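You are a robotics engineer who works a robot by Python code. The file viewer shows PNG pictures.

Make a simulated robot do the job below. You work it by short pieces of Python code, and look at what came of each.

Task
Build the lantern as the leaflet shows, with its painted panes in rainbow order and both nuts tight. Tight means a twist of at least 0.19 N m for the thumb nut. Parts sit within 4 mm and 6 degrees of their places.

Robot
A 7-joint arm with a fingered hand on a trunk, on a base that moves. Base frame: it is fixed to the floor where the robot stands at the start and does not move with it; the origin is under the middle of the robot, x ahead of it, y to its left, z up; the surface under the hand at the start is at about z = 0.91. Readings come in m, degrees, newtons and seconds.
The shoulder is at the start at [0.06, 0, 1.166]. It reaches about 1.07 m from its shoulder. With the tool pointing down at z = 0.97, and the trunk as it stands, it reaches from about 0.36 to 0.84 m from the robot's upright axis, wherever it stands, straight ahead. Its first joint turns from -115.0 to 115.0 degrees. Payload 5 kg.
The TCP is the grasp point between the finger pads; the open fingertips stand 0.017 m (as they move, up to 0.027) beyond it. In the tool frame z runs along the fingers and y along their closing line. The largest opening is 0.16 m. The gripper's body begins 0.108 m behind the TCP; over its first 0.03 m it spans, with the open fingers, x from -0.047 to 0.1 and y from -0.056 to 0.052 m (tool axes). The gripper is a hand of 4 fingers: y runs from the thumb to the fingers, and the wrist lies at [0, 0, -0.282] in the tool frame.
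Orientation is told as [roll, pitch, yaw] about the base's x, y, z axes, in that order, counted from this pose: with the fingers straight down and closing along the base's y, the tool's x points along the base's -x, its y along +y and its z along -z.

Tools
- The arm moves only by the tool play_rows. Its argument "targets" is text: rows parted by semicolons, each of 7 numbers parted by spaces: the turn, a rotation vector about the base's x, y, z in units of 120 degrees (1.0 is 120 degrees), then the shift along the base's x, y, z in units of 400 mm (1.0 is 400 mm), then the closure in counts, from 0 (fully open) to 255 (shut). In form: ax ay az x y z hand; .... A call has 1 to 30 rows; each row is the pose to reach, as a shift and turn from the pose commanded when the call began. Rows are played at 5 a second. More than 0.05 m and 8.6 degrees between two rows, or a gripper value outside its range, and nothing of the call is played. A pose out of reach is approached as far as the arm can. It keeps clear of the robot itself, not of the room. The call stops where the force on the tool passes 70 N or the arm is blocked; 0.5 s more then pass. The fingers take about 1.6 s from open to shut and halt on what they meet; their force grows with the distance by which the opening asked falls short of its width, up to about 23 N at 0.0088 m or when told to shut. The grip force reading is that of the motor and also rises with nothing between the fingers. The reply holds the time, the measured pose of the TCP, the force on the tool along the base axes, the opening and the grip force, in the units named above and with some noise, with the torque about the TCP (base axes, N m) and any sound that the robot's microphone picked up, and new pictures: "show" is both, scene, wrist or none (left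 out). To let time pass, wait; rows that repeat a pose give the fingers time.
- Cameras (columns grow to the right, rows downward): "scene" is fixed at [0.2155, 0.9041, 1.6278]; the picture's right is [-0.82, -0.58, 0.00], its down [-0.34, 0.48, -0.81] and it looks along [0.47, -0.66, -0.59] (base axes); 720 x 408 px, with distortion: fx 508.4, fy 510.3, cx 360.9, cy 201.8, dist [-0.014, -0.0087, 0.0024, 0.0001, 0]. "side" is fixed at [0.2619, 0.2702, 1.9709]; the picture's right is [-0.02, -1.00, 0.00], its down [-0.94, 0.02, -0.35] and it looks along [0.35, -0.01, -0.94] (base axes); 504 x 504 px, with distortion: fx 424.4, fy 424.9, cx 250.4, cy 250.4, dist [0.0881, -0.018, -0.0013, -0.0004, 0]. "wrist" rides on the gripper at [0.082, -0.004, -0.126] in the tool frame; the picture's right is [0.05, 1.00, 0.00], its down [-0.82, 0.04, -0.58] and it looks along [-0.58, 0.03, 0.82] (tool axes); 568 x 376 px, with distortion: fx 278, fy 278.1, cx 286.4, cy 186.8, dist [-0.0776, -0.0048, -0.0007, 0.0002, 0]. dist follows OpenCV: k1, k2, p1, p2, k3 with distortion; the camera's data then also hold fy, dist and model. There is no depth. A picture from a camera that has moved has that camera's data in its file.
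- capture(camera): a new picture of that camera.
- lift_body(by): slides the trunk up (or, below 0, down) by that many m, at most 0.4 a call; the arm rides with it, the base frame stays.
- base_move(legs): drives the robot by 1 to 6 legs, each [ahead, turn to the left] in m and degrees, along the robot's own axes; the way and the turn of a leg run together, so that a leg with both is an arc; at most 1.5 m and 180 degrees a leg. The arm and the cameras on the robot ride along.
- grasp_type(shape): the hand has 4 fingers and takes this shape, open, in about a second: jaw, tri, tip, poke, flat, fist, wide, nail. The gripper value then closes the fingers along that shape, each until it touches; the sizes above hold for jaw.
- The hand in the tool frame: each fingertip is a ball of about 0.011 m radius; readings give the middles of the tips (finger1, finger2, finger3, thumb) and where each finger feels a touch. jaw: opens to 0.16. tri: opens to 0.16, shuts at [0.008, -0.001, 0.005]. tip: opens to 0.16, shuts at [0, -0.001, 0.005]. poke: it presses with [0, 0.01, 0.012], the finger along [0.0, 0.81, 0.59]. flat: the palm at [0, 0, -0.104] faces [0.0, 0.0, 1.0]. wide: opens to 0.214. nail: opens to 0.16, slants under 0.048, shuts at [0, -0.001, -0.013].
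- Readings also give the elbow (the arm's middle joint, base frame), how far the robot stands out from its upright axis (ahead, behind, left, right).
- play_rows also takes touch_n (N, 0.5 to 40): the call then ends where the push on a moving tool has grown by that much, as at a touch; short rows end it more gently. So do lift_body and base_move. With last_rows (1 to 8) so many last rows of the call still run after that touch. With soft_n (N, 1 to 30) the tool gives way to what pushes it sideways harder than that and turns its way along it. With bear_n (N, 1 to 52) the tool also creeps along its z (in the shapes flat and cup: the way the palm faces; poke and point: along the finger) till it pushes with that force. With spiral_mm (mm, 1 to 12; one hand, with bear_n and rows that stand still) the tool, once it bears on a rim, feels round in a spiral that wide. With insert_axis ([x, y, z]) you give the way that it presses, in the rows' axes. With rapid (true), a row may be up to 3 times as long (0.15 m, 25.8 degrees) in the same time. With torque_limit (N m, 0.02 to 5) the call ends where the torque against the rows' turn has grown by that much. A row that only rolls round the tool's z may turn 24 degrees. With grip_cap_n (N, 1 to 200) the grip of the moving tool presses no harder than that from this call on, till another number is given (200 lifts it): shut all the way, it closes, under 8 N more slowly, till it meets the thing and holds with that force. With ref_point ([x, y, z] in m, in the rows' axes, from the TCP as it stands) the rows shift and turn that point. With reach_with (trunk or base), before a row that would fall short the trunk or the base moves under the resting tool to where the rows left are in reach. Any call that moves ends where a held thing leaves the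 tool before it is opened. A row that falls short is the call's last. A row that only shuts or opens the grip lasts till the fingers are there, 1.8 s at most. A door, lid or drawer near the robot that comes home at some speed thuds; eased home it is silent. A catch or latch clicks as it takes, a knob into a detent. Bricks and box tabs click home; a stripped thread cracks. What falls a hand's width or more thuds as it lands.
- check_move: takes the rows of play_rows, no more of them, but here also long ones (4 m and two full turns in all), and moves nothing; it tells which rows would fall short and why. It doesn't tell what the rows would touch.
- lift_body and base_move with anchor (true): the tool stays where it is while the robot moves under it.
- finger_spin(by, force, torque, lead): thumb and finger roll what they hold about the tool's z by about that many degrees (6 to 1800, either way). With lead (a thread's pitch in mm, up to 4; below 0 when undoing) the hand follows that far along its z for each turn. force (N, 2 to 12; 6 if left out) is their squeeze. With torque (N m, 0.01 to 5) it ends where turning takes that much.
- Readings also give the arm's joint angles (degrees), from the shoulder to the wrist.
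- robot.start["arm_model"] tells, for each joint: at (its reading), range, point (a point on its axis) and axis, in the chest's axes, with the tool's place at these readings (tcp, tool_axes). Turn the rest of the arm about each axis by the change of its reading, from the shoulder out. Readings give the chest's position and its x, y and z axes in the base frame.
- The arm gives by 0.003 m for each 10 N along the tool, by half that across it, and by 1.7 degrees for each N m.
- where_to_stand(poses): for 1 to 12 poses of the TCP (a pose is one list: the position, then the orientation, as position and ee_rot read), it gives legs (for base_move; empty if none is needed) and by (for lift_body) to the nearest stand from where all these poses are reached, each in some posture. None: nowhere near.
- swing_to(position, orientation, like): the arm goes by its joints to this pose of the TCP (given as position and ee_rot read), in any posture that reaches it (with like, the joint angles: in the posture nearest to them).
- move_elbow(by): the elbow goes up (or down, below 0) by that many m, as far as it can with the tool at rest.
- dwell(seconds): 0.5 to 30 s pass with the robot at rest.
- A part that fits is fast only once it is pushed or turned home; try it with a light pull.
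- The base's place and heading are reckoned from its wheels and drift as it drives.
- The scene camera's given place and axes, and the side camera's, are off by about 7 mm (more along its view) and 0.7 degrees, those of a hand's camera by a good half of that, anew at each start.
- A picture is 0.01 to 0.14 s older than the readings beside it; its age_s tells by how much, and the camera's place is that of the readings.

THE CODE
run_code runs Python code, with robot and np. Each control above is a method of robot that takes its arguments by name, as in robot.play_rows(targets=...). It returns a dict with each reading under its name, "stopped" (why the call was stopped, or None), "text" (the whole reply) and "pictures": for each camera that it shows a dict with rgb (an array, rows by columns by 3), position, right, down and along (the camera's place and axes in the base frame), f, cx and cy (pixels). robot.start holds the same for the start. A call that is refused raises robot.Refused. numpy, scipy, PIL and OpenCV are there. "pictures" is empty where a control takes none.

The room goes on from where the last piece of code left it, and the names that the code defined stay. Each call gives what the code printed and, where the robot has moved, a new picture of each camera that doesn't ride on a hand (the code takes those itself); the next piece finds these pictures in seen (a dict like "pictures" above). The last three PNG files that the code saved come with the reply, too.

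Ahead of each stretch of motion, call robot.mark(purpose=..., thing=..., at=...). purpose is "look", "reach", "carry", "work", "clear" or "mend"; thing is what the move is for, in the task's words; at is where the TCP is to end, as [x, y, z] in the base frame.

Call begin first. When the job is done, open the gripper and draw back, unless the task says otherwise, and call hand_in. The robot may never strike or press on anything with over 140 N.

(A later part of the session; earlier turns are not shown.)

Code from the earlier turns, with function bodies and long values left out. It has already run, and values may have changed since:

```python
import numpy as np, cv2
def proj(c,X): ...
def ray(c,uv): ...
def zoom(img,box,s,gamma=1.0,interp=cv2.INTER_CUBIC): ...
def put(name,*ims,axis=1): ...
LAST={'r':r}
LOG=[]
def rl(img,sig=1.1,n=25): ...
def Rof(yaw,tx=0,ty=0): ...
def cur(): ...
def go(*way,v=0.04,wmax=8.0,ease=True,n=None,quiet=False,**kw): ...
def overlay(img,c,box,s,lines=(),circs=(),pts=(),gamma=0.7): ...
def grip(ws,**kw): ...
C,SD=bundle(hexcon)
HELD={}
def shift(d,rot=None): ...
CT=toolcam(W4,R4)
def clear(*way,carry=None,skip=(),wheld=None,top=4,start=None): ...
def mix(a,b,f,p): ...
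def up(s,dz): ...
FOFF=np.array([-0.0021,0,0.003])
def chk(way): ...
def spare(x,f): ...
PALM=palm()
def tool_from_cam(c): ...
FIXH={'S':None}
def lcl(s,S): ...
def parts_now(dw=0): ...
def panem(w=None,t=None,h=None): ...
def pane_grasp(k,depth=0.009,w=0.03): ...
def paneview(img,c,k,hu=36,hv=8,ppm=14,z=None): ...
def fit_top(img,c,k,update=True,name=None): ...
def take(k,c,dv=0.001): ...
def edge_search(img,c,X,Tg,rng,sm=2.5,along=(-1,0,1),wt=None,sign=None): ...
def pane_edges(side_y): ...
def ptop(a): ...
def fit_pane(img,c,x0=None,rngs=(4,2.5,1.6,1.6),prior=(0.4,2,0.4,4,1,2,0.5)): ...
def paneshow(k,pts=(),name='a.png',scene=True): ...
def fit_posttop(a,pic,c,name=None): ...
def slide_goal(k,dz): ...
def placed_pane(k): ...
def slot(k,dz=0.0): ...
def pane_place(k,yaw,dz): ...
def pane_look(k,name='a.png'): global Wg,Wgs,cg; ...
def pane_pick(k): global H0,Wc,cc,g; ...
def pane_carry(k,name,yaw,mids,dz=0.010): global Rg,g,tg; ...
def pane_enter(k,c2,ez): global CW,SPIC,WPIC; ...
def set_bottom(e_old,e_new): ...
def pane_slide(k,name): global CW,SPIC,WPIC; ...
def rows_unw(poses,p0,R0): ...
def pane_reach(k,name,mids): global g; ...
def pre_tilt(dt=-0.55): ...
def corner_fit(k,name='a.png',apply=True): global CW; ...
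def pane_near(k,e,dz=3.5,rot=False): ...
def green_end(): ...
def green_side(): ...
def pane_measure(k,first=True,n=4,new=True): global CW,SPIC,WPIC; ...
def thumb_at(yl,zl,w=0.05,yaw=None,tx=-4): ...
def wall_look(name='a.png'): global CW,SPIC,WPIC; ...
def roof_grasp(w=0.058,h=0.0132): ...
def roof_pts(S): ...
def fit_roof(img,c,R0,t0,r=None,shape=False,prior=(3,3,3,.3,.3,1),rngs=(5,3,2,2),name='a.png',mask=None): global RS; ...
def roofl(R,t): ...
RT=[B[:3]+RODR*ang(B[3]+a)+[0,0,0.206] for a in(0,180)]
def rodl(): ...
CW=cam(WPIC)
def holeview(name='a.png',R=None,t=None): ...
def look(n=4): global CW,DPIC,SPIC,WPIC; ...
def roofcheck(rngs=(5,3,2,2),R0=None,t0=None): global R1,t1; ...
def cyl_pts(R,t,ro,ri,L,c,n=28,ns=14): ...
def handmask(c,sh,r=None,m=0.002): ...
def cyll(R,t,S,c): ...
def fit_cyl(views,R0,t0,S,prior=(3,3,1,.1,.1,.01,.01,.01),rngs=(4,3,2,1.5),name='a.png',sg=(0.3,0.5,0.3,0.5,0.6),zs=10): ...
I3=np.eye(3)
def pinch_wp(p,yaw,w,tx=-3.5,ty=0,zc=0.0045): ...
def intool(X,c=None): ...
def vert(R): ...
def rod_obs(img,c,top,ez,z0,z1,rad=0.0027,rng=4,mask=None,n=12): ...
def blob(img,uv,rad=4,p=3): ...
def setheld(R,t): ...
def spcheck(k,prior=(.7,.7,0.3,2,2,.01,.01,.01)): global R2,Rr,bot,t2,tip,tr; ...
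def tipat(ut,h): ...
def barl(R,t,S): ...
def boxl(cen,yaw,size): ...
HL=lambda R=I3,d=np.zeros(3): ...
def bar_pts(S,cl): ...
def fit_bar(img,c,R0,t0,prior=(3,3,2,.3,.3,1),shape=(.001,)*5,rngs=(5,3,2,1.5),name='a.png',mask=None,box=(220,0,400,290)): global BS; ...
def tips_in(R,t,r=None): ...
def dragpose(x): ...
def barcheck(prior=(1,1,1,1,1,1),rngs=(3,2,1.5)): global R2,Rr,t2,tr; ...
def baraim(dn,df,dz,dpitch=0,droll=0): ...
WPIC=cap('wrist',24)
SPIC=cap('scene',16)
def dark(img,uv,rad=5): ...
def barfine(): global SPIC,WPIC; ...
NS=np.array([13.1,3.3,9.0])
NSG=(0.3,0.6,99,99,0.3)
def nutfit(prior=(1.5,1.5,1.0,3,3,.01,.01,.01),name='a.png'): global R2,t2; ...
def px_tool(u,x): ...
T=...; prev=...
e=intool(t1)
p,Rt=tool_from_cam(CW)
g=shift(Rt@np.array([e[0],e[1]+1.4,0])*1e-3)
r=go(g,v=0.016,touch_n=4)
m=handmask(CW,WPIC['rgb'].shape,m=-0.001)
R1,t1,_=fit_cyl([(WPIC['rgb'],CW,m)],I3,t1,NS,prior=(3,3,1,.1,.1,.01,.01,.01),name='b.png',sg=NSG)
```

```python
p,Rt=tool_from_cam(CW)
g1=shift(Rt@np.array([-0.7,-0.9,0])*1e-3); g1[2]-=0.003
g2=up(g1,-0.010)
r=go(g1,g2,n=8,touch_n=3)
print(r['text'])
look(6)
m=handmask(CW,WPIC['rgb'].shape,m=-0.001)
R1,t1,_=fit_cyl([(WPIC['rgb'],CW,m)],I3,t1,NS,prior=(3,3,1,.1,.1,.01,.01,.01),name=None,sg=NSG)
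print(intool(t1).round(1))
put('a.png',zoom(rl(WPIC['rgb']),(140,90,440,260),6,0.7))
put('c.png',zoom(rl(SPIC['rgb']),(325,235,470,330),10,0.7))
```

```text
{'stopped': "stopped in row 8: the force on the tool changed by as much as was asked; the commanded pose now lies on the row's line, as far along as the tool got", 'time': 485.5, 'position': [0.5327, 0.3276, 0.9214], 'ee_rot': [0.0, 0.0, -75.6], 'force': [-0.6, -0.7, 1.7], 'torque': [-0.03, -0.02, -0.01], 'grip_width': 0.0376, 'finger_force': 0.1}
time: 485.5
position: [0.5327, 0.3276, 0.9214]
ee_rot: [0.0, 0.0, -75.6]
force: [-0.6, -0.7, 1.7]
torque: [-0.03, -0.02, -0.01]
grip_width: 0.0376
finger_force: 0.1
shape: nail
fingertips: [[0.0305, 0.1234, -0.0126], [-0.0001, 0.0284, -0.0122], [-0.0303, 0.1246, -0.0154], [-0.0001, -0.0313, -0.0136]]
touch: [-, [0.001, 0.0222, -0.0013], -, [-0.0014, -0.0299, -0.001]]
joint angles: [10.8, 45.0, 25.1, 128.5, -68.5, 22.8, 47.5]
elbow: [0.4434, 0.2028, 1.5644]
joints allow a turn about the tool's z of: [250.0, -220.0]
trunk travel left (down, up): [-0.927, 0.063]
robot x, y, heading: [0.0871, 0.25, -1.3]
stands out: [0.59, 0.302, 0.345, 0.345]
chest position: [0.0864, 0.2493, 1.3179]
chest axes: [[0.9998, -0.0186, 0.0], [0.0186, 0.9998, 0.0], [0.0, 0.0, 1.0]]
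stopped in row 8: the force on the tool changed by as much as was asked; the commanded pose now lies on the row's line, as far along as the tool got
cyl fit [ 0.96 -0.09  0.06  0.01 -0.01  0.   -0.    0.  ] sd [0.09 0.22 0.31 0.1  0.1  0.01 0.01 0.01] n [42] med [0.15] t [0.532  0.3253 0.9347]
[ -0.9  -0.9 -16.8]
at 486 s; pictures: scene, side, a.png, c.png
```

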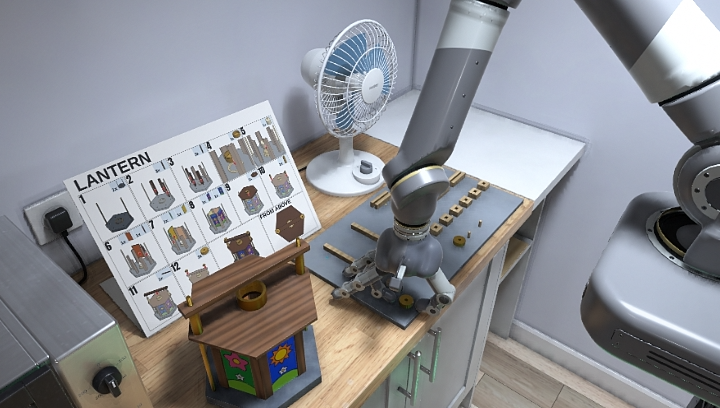

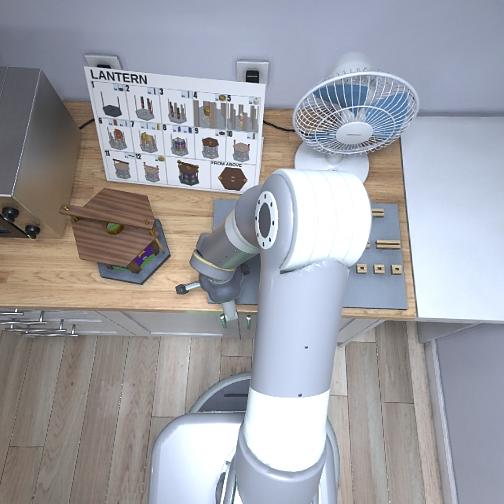

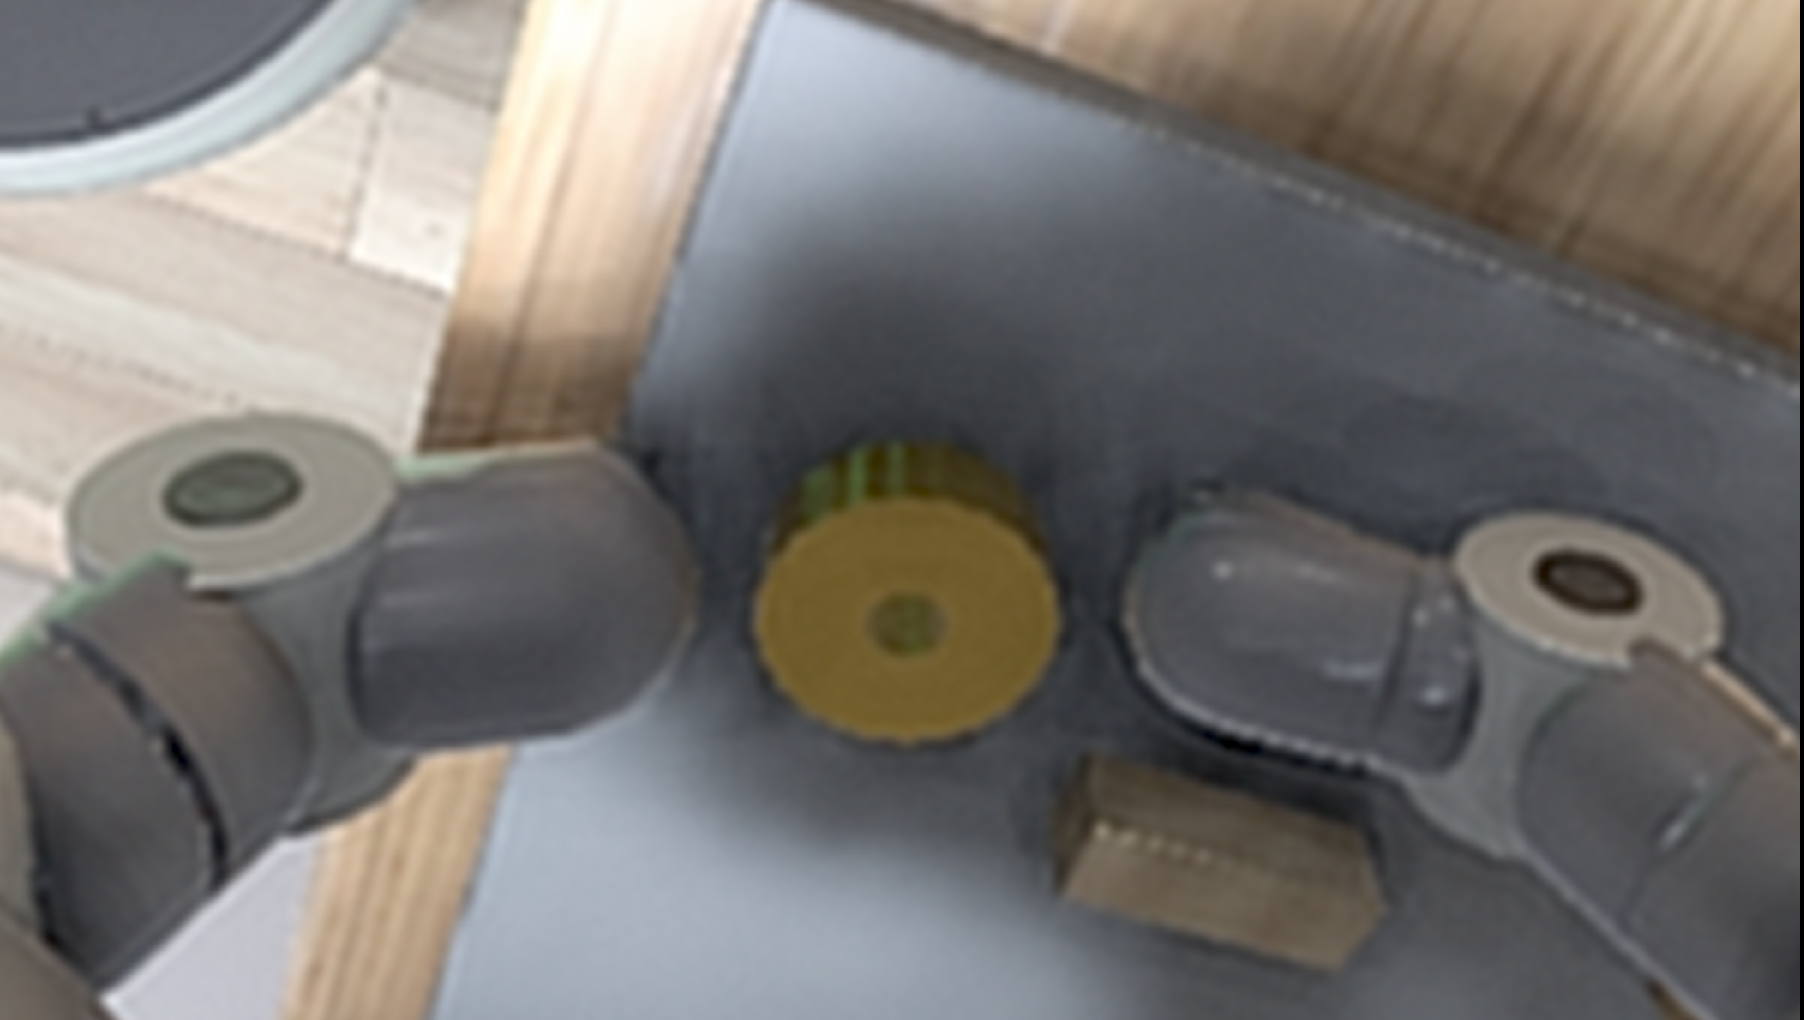

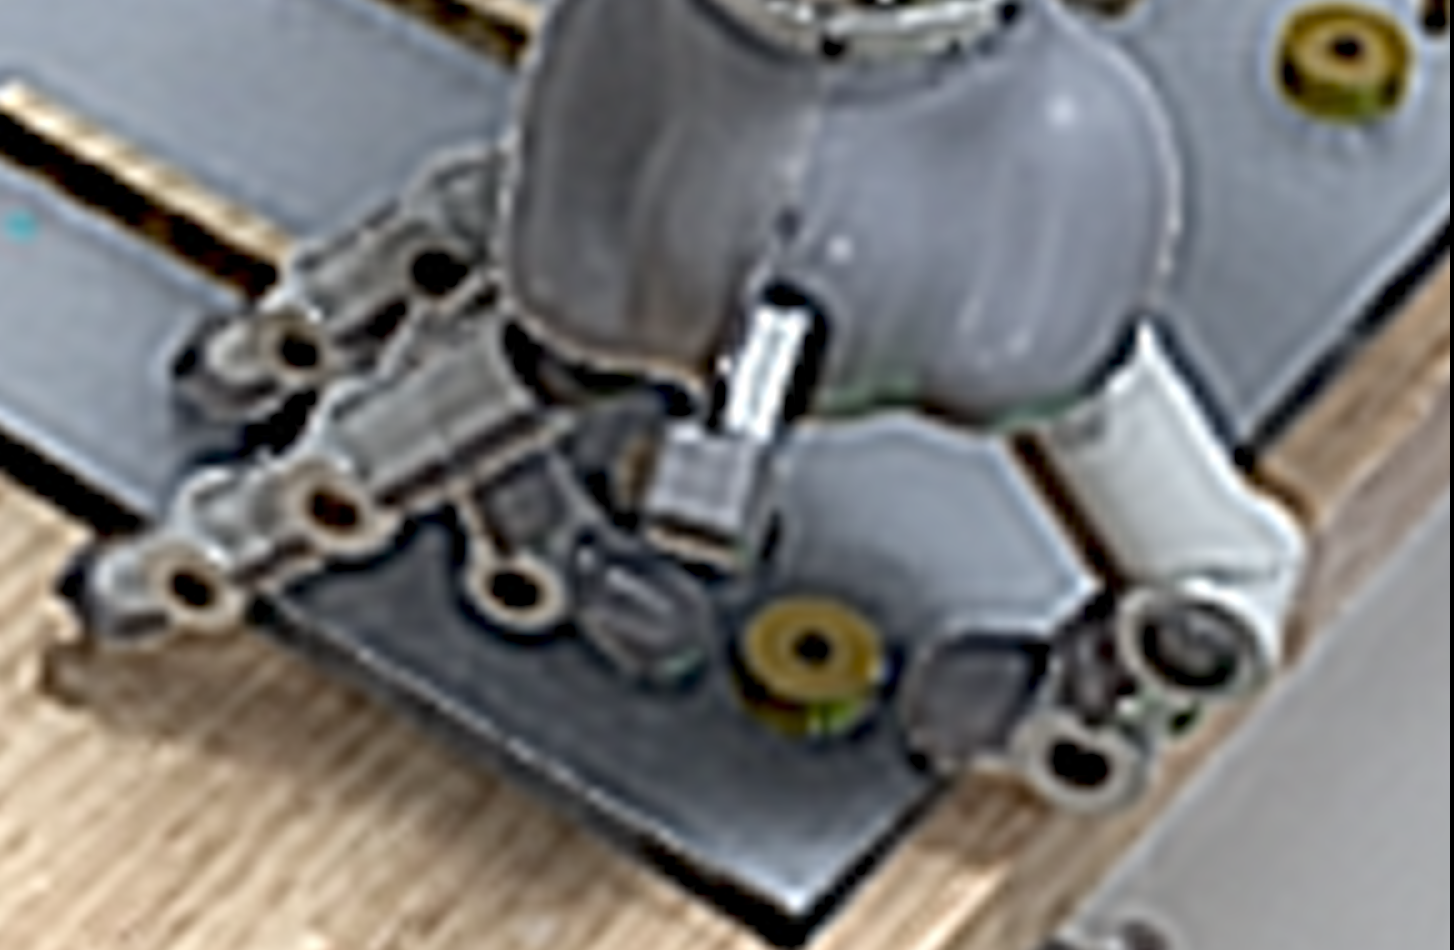

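```python
r=grip([0,0],grip_cap_n=6,bear_n=3)
print(r['text'])
look(6)
m=handmask(CW,WPIC['rgb'].shape,m=-0.001)
R1,t1,_=fit_cyl([(WPIC['rgb'],CW,m)],I3,t1,NS,prior=(3,3,1,3,3,.01,.01,.01),name=None,sg=NSG)
print(intool(t1).round(1),np.degrees(R1[:2,2]).round(1))
put('a.png',zoom(rl(WPIC['rgb']),(140,90,440,260),6,0.7))
put('c.png',zoom(rl(SPIC['rgb']),(325,235,470,330),10,0.7))
```

```text
{'stopped': None, 'time': 486.8, 'position': [0.5327, 0.3278, 0.921], 'ee_rot': [-0.1, 0.0, -75.6], 'force': [-1.0, 0.3, 1.0], 'torque': [0.01, -0.05, 0.03], 'grip_width': 0.0209, 'finger_force': 5.9}
[[0.0303, 0.1194, -0.0111], [0.0006, 0.0188, -0.0121], [-0.03, 0.1211, -0.012], [0.0001, -0.025, -0.0142]] {'touch': [None, [0.0001, 0.0116, -0.0118], [-0.0296, 0.1213, -0.0025], [0.0004, -0.0174, -0.0108]]}
time: 486.8
position: [0.5327, 0.3278, 0.921]
ee_rot: [-0.1, 0.0, -75.6]
force: [-1.0, 0.3, 1.0]
mean force: [-0.71, 0.11, 3.03]
torque: [0.01, -0.05, 0.03]
grip_width: 0.0209
finger_force: 5.9
shape: nail
fingertips: [[0.0303, 0.1194, -0.0111], [0.0006, 0.0188, -0.0121], [-0.03, 0.1211, -0.012], [0.0001, -0.025, -0.0142]]
touch: [-, [0.0001, 0.0116, -0.0118], [-0.0296, 0.1213, -0.0025], [0.0004, -0.0174, -0.0108]]
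joint angles: [10.8, 45.1, 25.1, 128.4, -68.4, 22.9, 47.4]
elbow: [0.4434, 0.2028, 1.5644]
joints allow a turn about the tool's z of: [250.0, -220.0]
trunk travel left (down, up): [-0.927, 0.063]
robot x, y, heading: [0.0871, 0.25, -1.3]
stands out: [0.586, 0.302, 0.345, 0.345]
chest position: [0.0865, 0.2493, 1.3179]
chest axes: [[0.9998, -0.0186, -0.0001], [0.0186, 0.9998, -0.0001], [0.0001, 0.0001, 1.0]]
cyl fit [-1.01 -1.03 -0.93 -0.29 -0.97 -0.   -0.    0.  ] sd [0.16 0.46 0.65 0.68 0.66 0.01 0.01 0.01] n [35] med [0.19] t [0.531  0.3243 0.9338]
[ -1.8  -2.1 -16.2] [-1.   0.3]
at 487 s; pictures: scene, side, a.png, c.png
```

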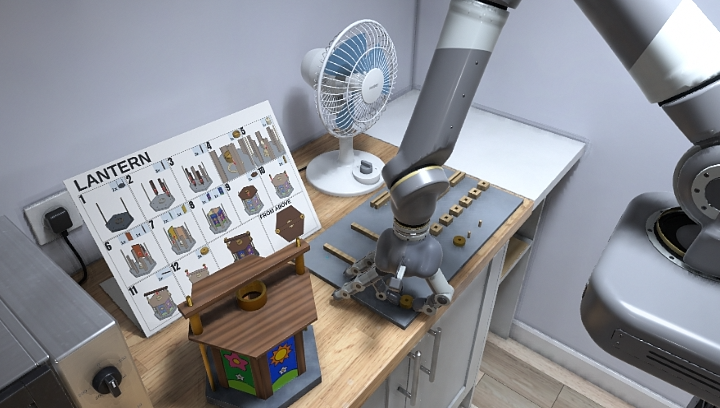

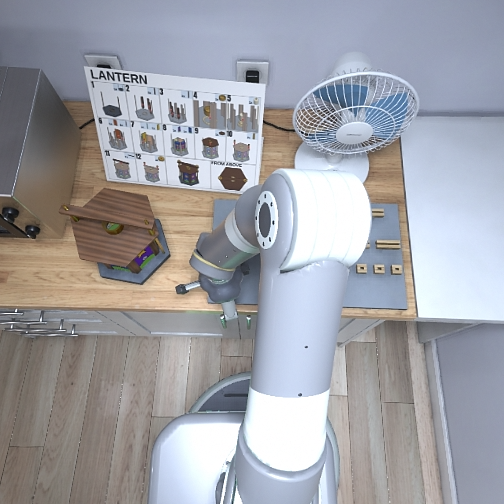

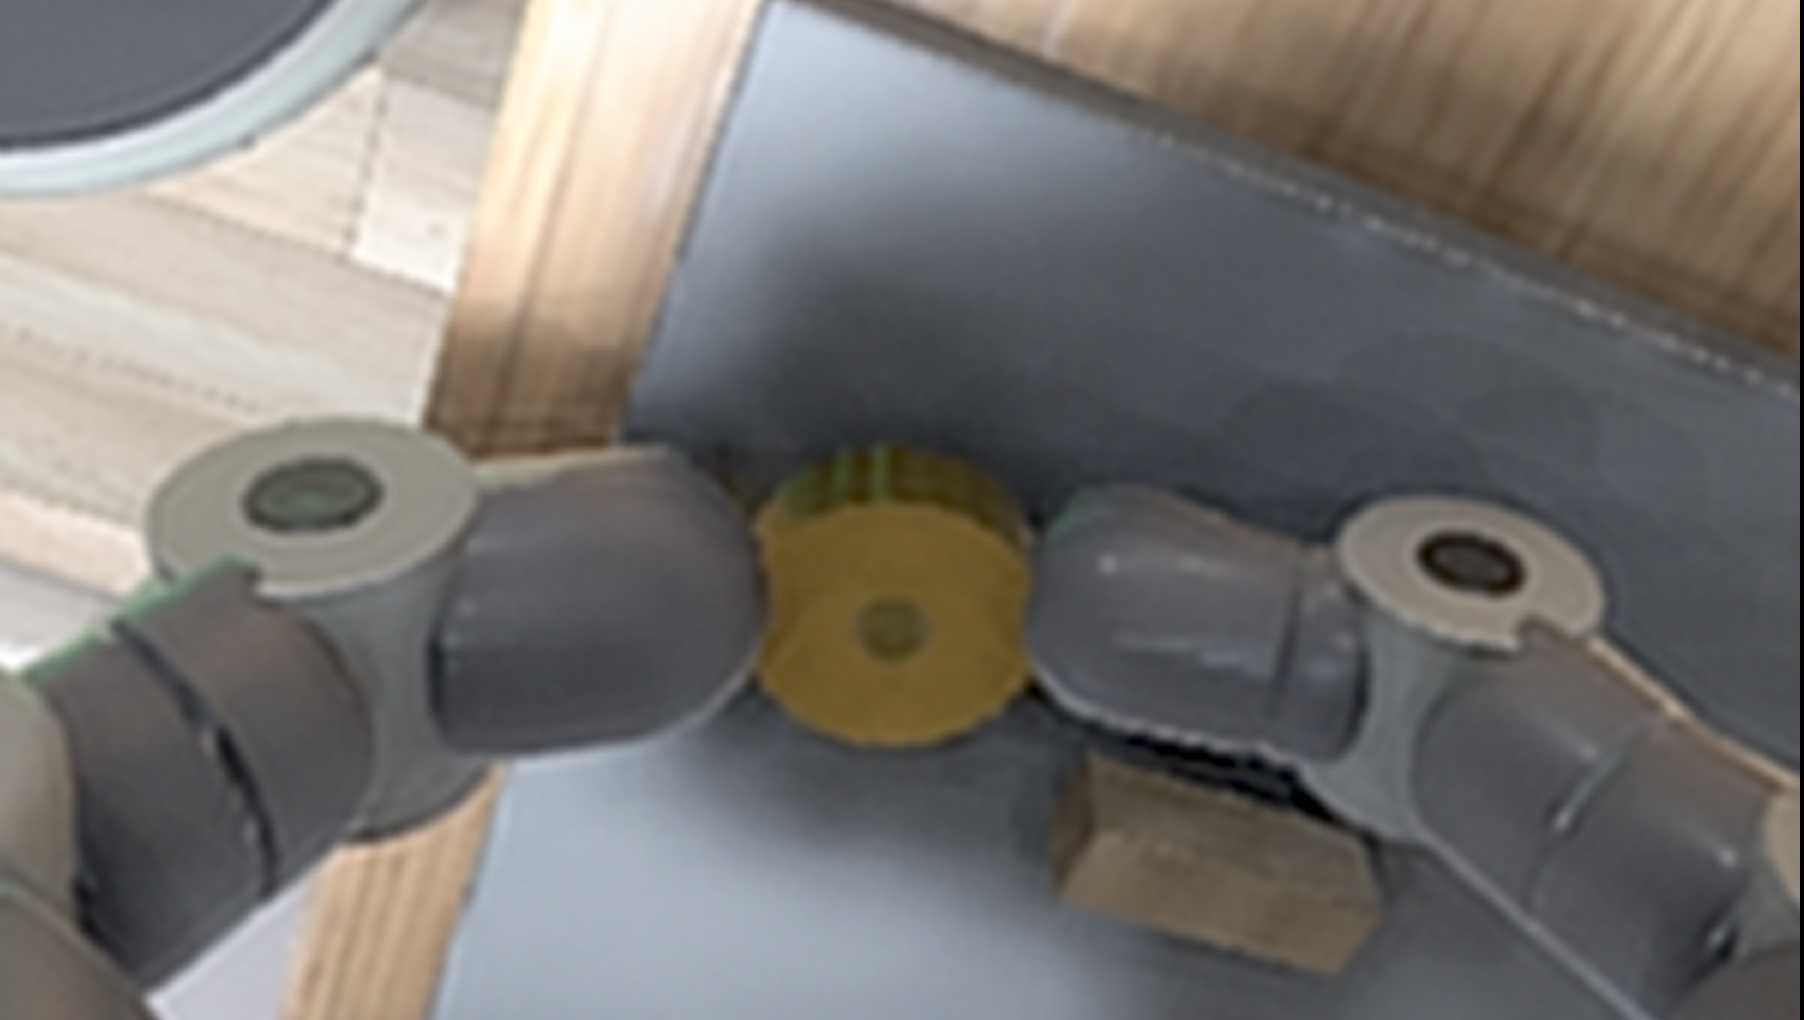

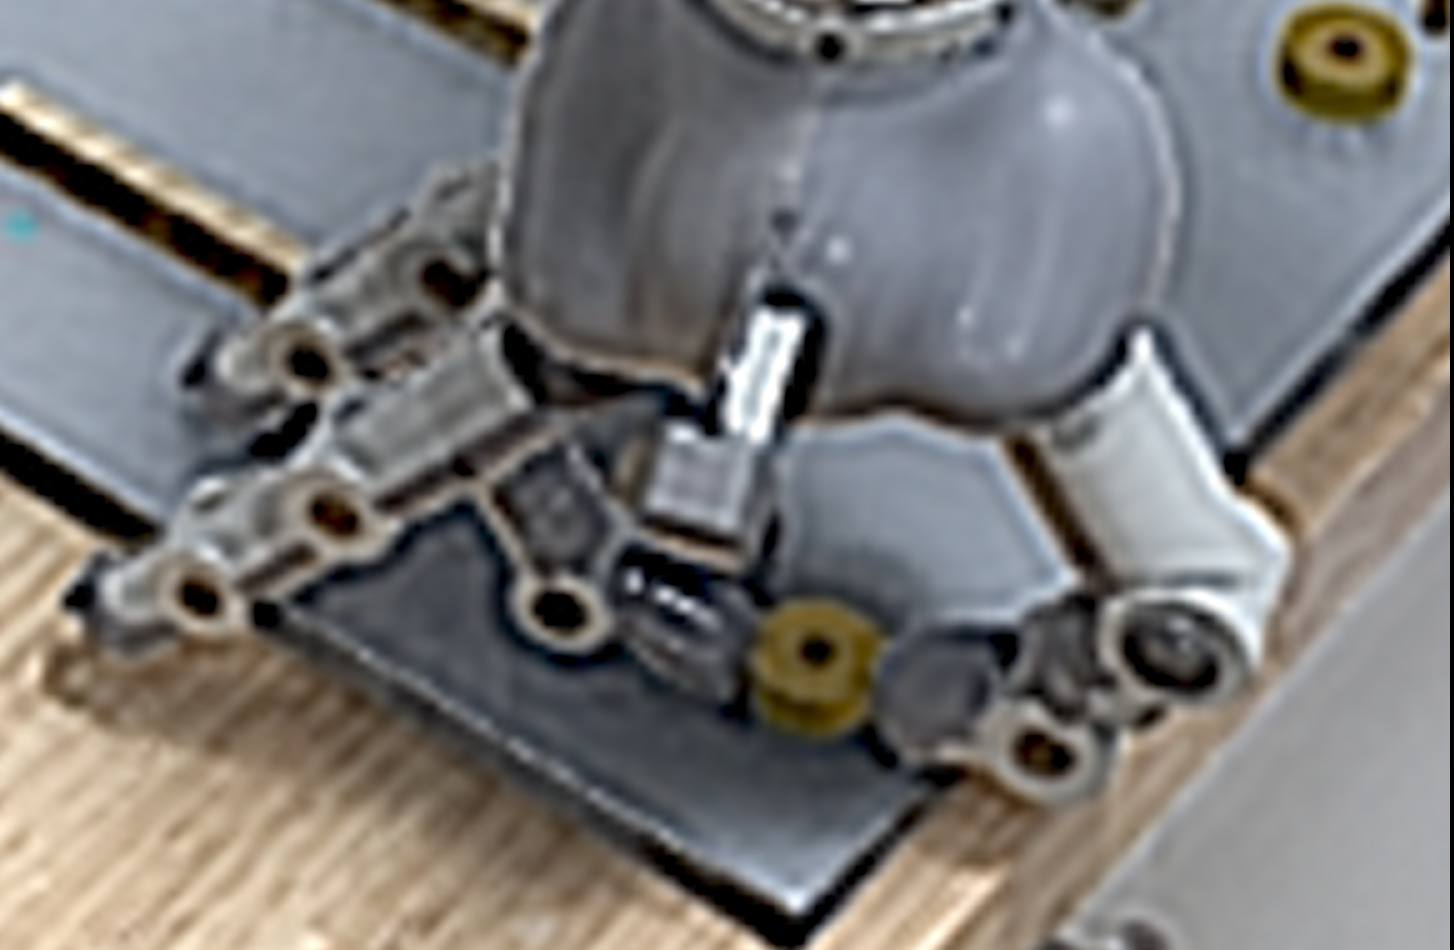

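```python
setheld(R1,t1)
robot.mark(purpose='carry',thing='thumb nut',at=[0.638,0.483,1.152])
r=go(shift([0,0,0.032]),n=4)
print(r['fingertips'],r.get('touch'))
look(6); nutfit(name='b.png')
put('a.png',zoom(rl(WPIC['rgb']),(140,90,440,260),6,0.7))
put('c.png',zoom(rl(SPIC['rgb']),(375,265,435,320),18,0.7))
```

```text
{'stopped': None, 'time': 488.1, 'position': [0.5322, 0.3272, 0.9519], 'ee_rot': [0.0, 0.0, -75.6], 'force': [0.0, -0.9, -1.4], 'torque': [-0.05, -0.01, 0.0], 'grip_width': 0.0189, 'finger_force': 6.0}
[[0.0297, 0.098, 0.0028], [0.0006, 0.0188, -0.0121], [-0.0299, 0.0976, 0.0044], [0.0003, -0.0241, -0.0138]] [None, [0.0001, 0.0098, -0.0126], None, [-0.0008, -0.0146, -0.0136]]
cyl fit [ 0.44 -0.7  -1.55  1.85  2.13 -0.   -0.    0.  ] sd [0.18 0.49 0.71 0.68 0.66 0.01 0.01 0.01] n [33] med [0.11] t [0.5314 0.3234 0.9629]
in tool [ -2.6  -1.9 -14.7] tilt [ 1.1 -1.6]
at 488 s; pictures: scene, side, b.png, a.png, c.png
```

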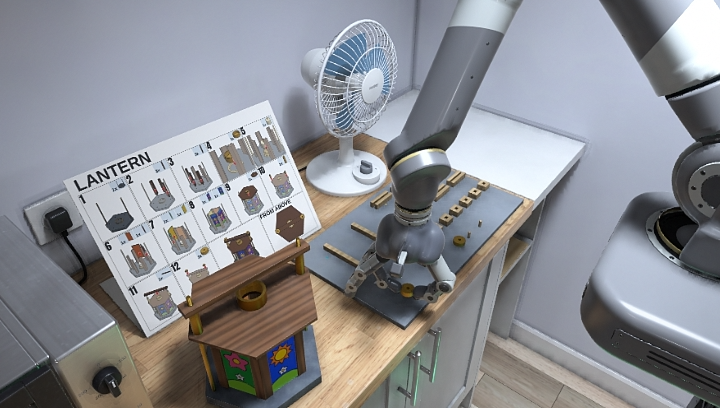

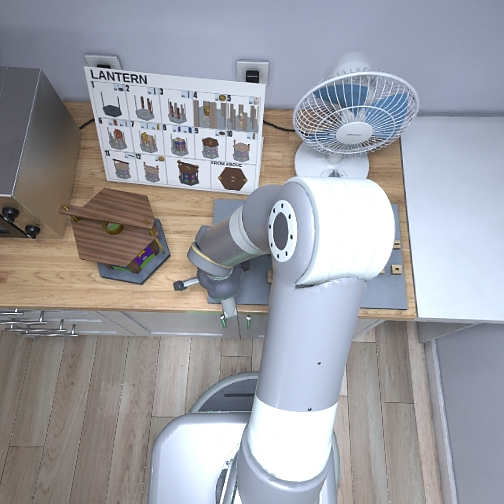

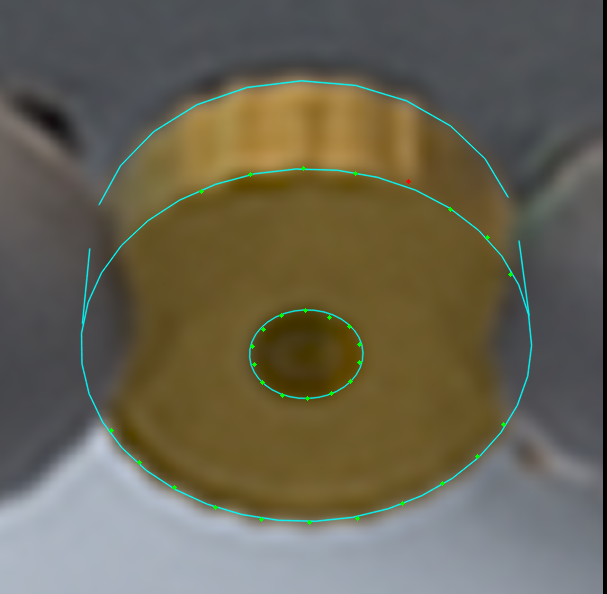

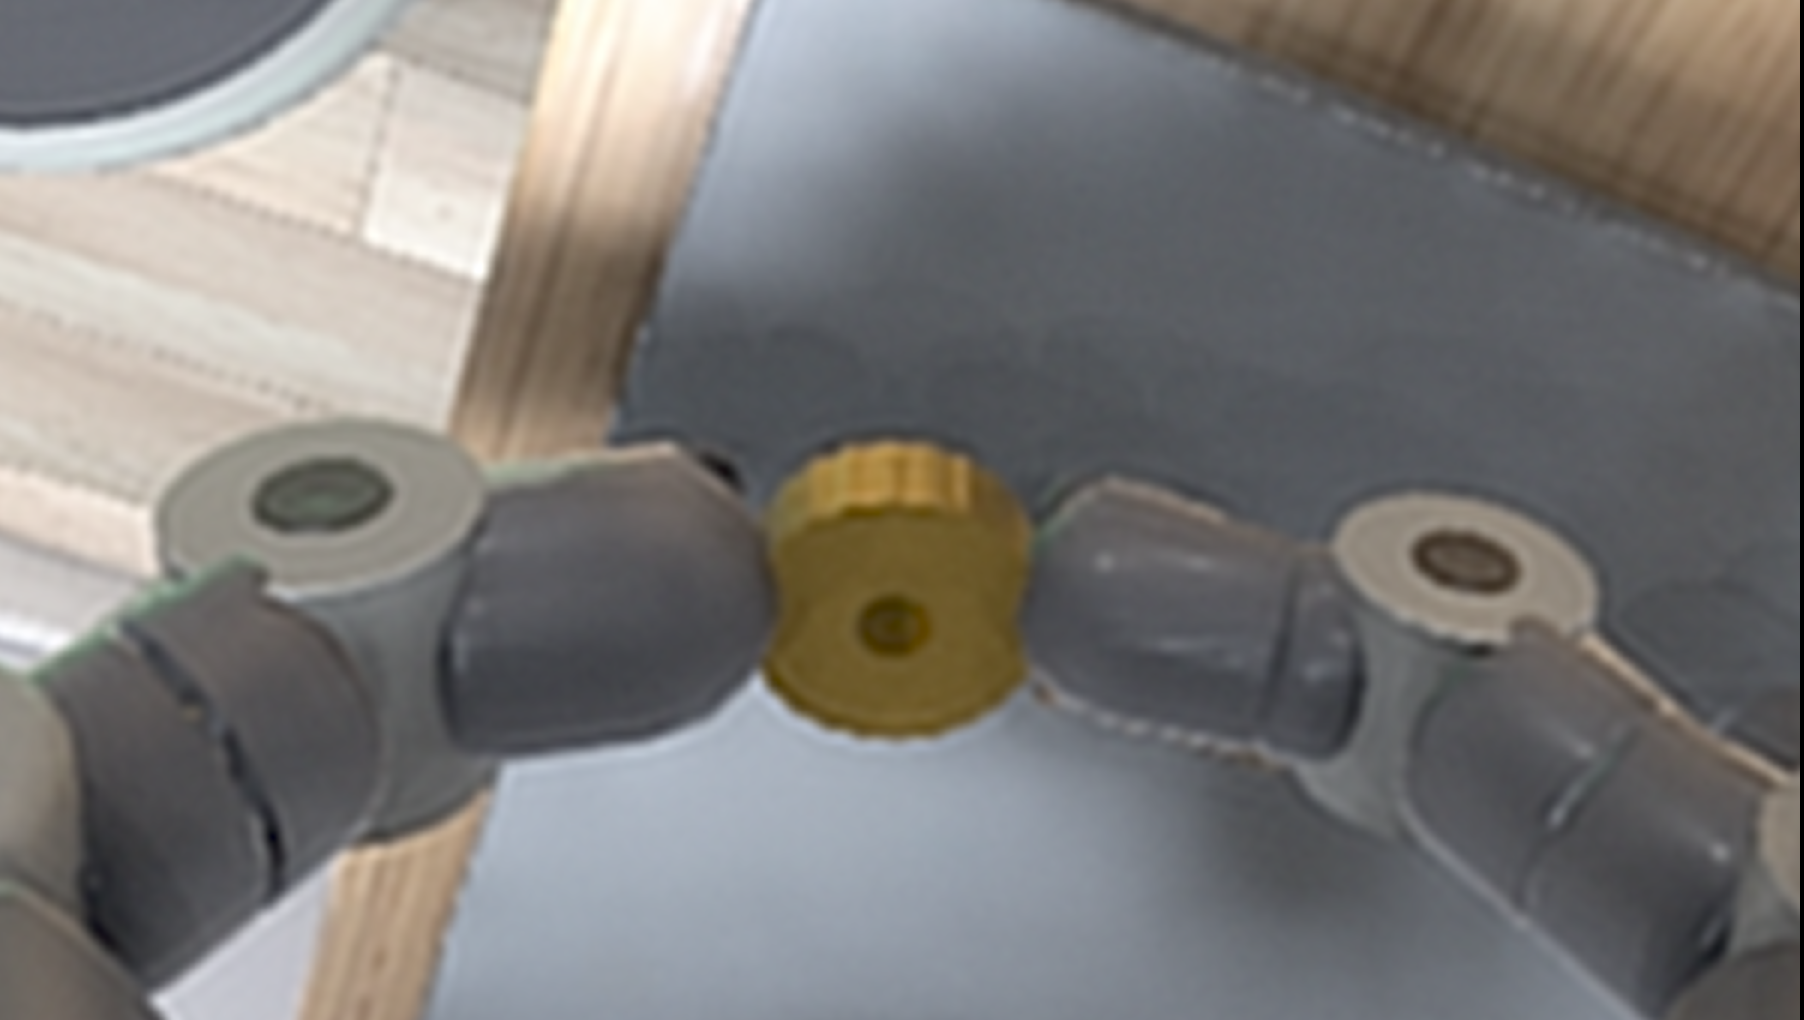

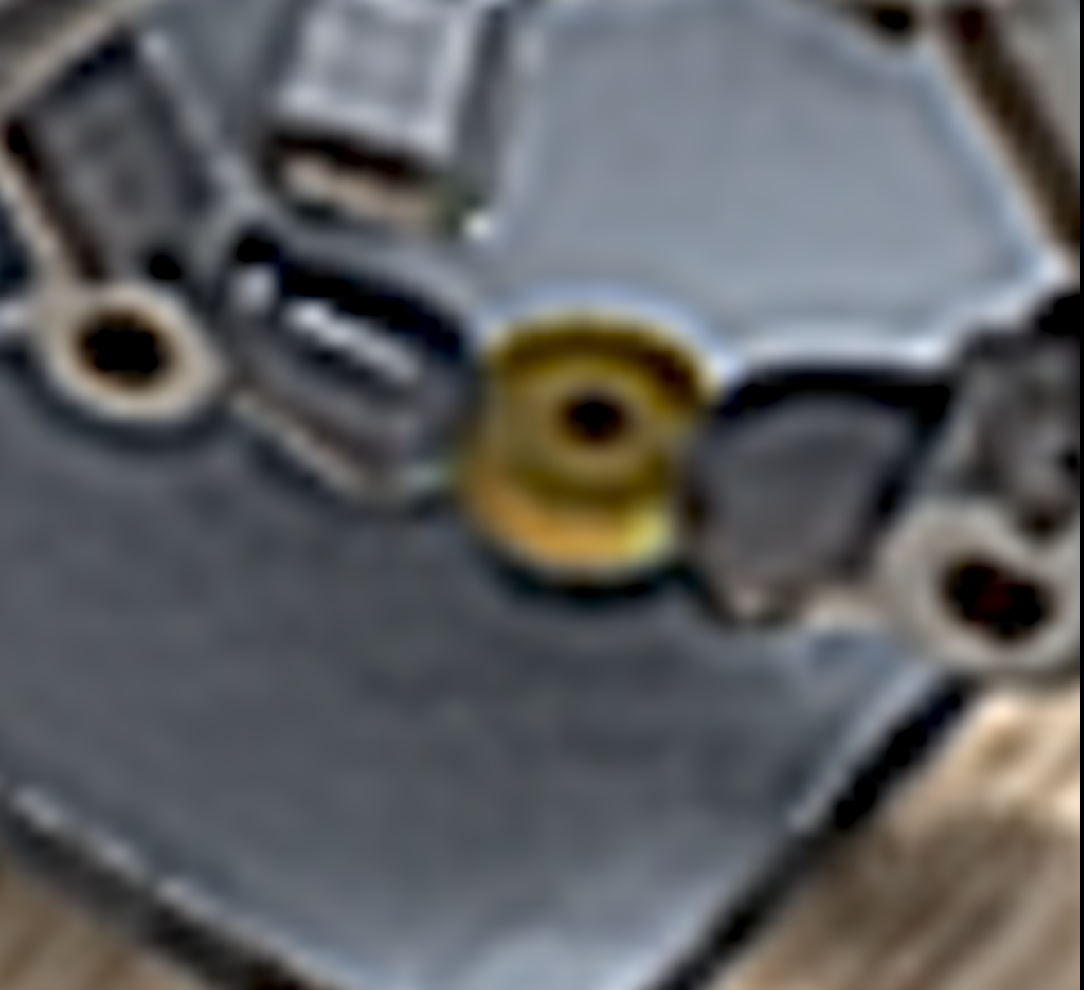

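```python
def seg(a,b,r,n=4): return np.c_[np.linspace(a,b,n),np.full(n,r)]
def nailhand(yf,yt,f):
    return np.concatenate([PALM,seg((0,yf,-12.2),(0,yf+25,-24),12),seg((0,yf+25,-24),(0,yf+45,-55),13),seg((0,yf+45,-55),(0,40,-110),14),
      seg((0,-yt,-13.6),(0,-yt-25,-20.5),12.6),seg((0,-yt-25,-20.5),(0,-yt-44,-58),14),seg((0,-yt-44,-58),(0,-35,-110),15),spare(30,f),spare(-30,f)])
FIXH['S']=np.concatenate([nailhand(19,24,1),spare(30,0),spare(-30,0)])
TIPW=[np.array([0.6379,0.4833,1.1367]),np.array([0.6766,0.6571,1.1365])]
NH=0.014
def nut_goal(k,gap,yaw=-102.4):
    R=Rof(yaw,0,0); tl=CT['R']@HELD['t']+CT['t']
    return np.r_[TIPW[k]+[0,0,gap+NH]-R@tl,yaw,0,0,255]
gN=nut_goal(0,0.028); s0=cur()
way=[mix(s0,gN,0.15,[0.538,0.333,1.02]),mix(s0,gN,0.45,[0.560,0.365,1.11]),mix(s0,gN,0.75,[0.595,0.42,1.162]),mix(s0,gN,0.95,[0.626,0.466,1.170]),gN]
tl=CT['R']@HELD['t']+CT['t']
NUTS=np.array([[*(tl+[0,0,0.007]),0.0148]])
print(gN.round(4)); clear(*way,carry=NUTS,skip=('nutA',),top=8); chk(way)
```

```text
[   0.6407    0.4875    1.167  -102.4       0.        0.      255.    ]
clear: hand-rail1 15mm @0.00 [-32.0, 96.0, 8.0]; held-rod0 20mm @0.99 [-5.0, -2.0, -5.0]; hand-table 20mm @0.00 [28.0, 96.0, 8.0]; held-table 28mm @0.00 [-5.0, -2.0, -5.0]; held-blkA 28mm @0.00 [-5.0, -2.0, -5.0]; hand-rod0 30mm @0.97 [-2.0, 19.0, -9.0]; hand-blkA 32mm @0.00 [-2.0, 19.0, -9.0]; held-bar 35mm @0.99 [-5.0, -2.0, -5.0]
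every row is in reach
at 488 s; pictures: scene, side
```

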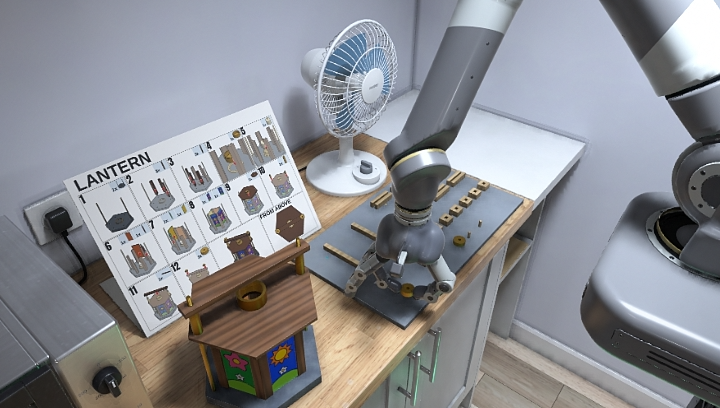

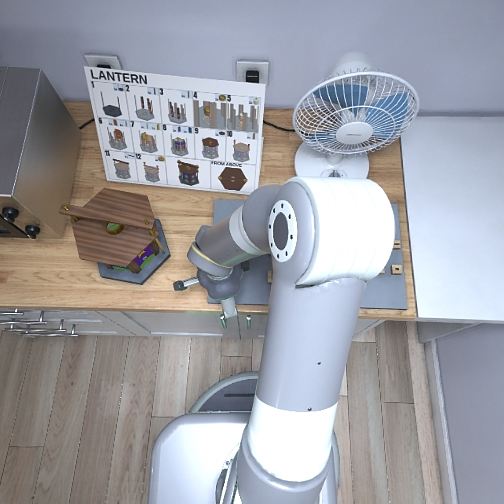

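```python
way[-1]=nut_goal(0,0.025)
r=go(*way,v=0.03,ease='soft'); print(r['fingertips'],r.get('touch'))
look(8); nutfit(name='b.png')
put('a.png',zoom(rl(WPIC['rgb']),(200,60,380,240),7,0.7))
u=proj(C['S'],RT[0]); print(u)
put('c.png',zoom(rl(SPIC['rgb']),(int(u[0])-35,int(u[1])-45,int(u[0])+35,int(u[1])+25),16,0.7))
```

```text
{'stopped': None, 'time': 491.8, 'position': [0.6414, 0.4881, 1.1629], 'ee_rot': [0.0, -0.1, -102.5], 'force': [0.2, 0.4, 0.1], 'torque': [0.01, 0.01, 0.01], 'grip_width': 0.0188, 'finger_force': 5.8}
[[0.0301, 0.0947, 0.0049], [0.0006, 0.0188, -0.0121], [-0.0297, 0.0937, 0.0048], [0.0003, -0.0241, -0.0138]] [None, [0.0, 0.0092, -0.0116], None, [-0.0011, -0.0137, -0.0149]]
cyl fit [-0.05  0.16  0.22 -0.56  0.15  0.   -0.    0.  ] sd [0.19 0.53 0.7  0.7  0.66 0.01 0.01 0.01] n [32] med [0.16] t [0.639  0.4839 1.1746]
in tool [ -2.4  -1.9 -14.9] tilt [ 0.7 -1.5]
[297.173  238.1678]
at 492 s; pictures: scene, side, b.png, a.png, c.png
```

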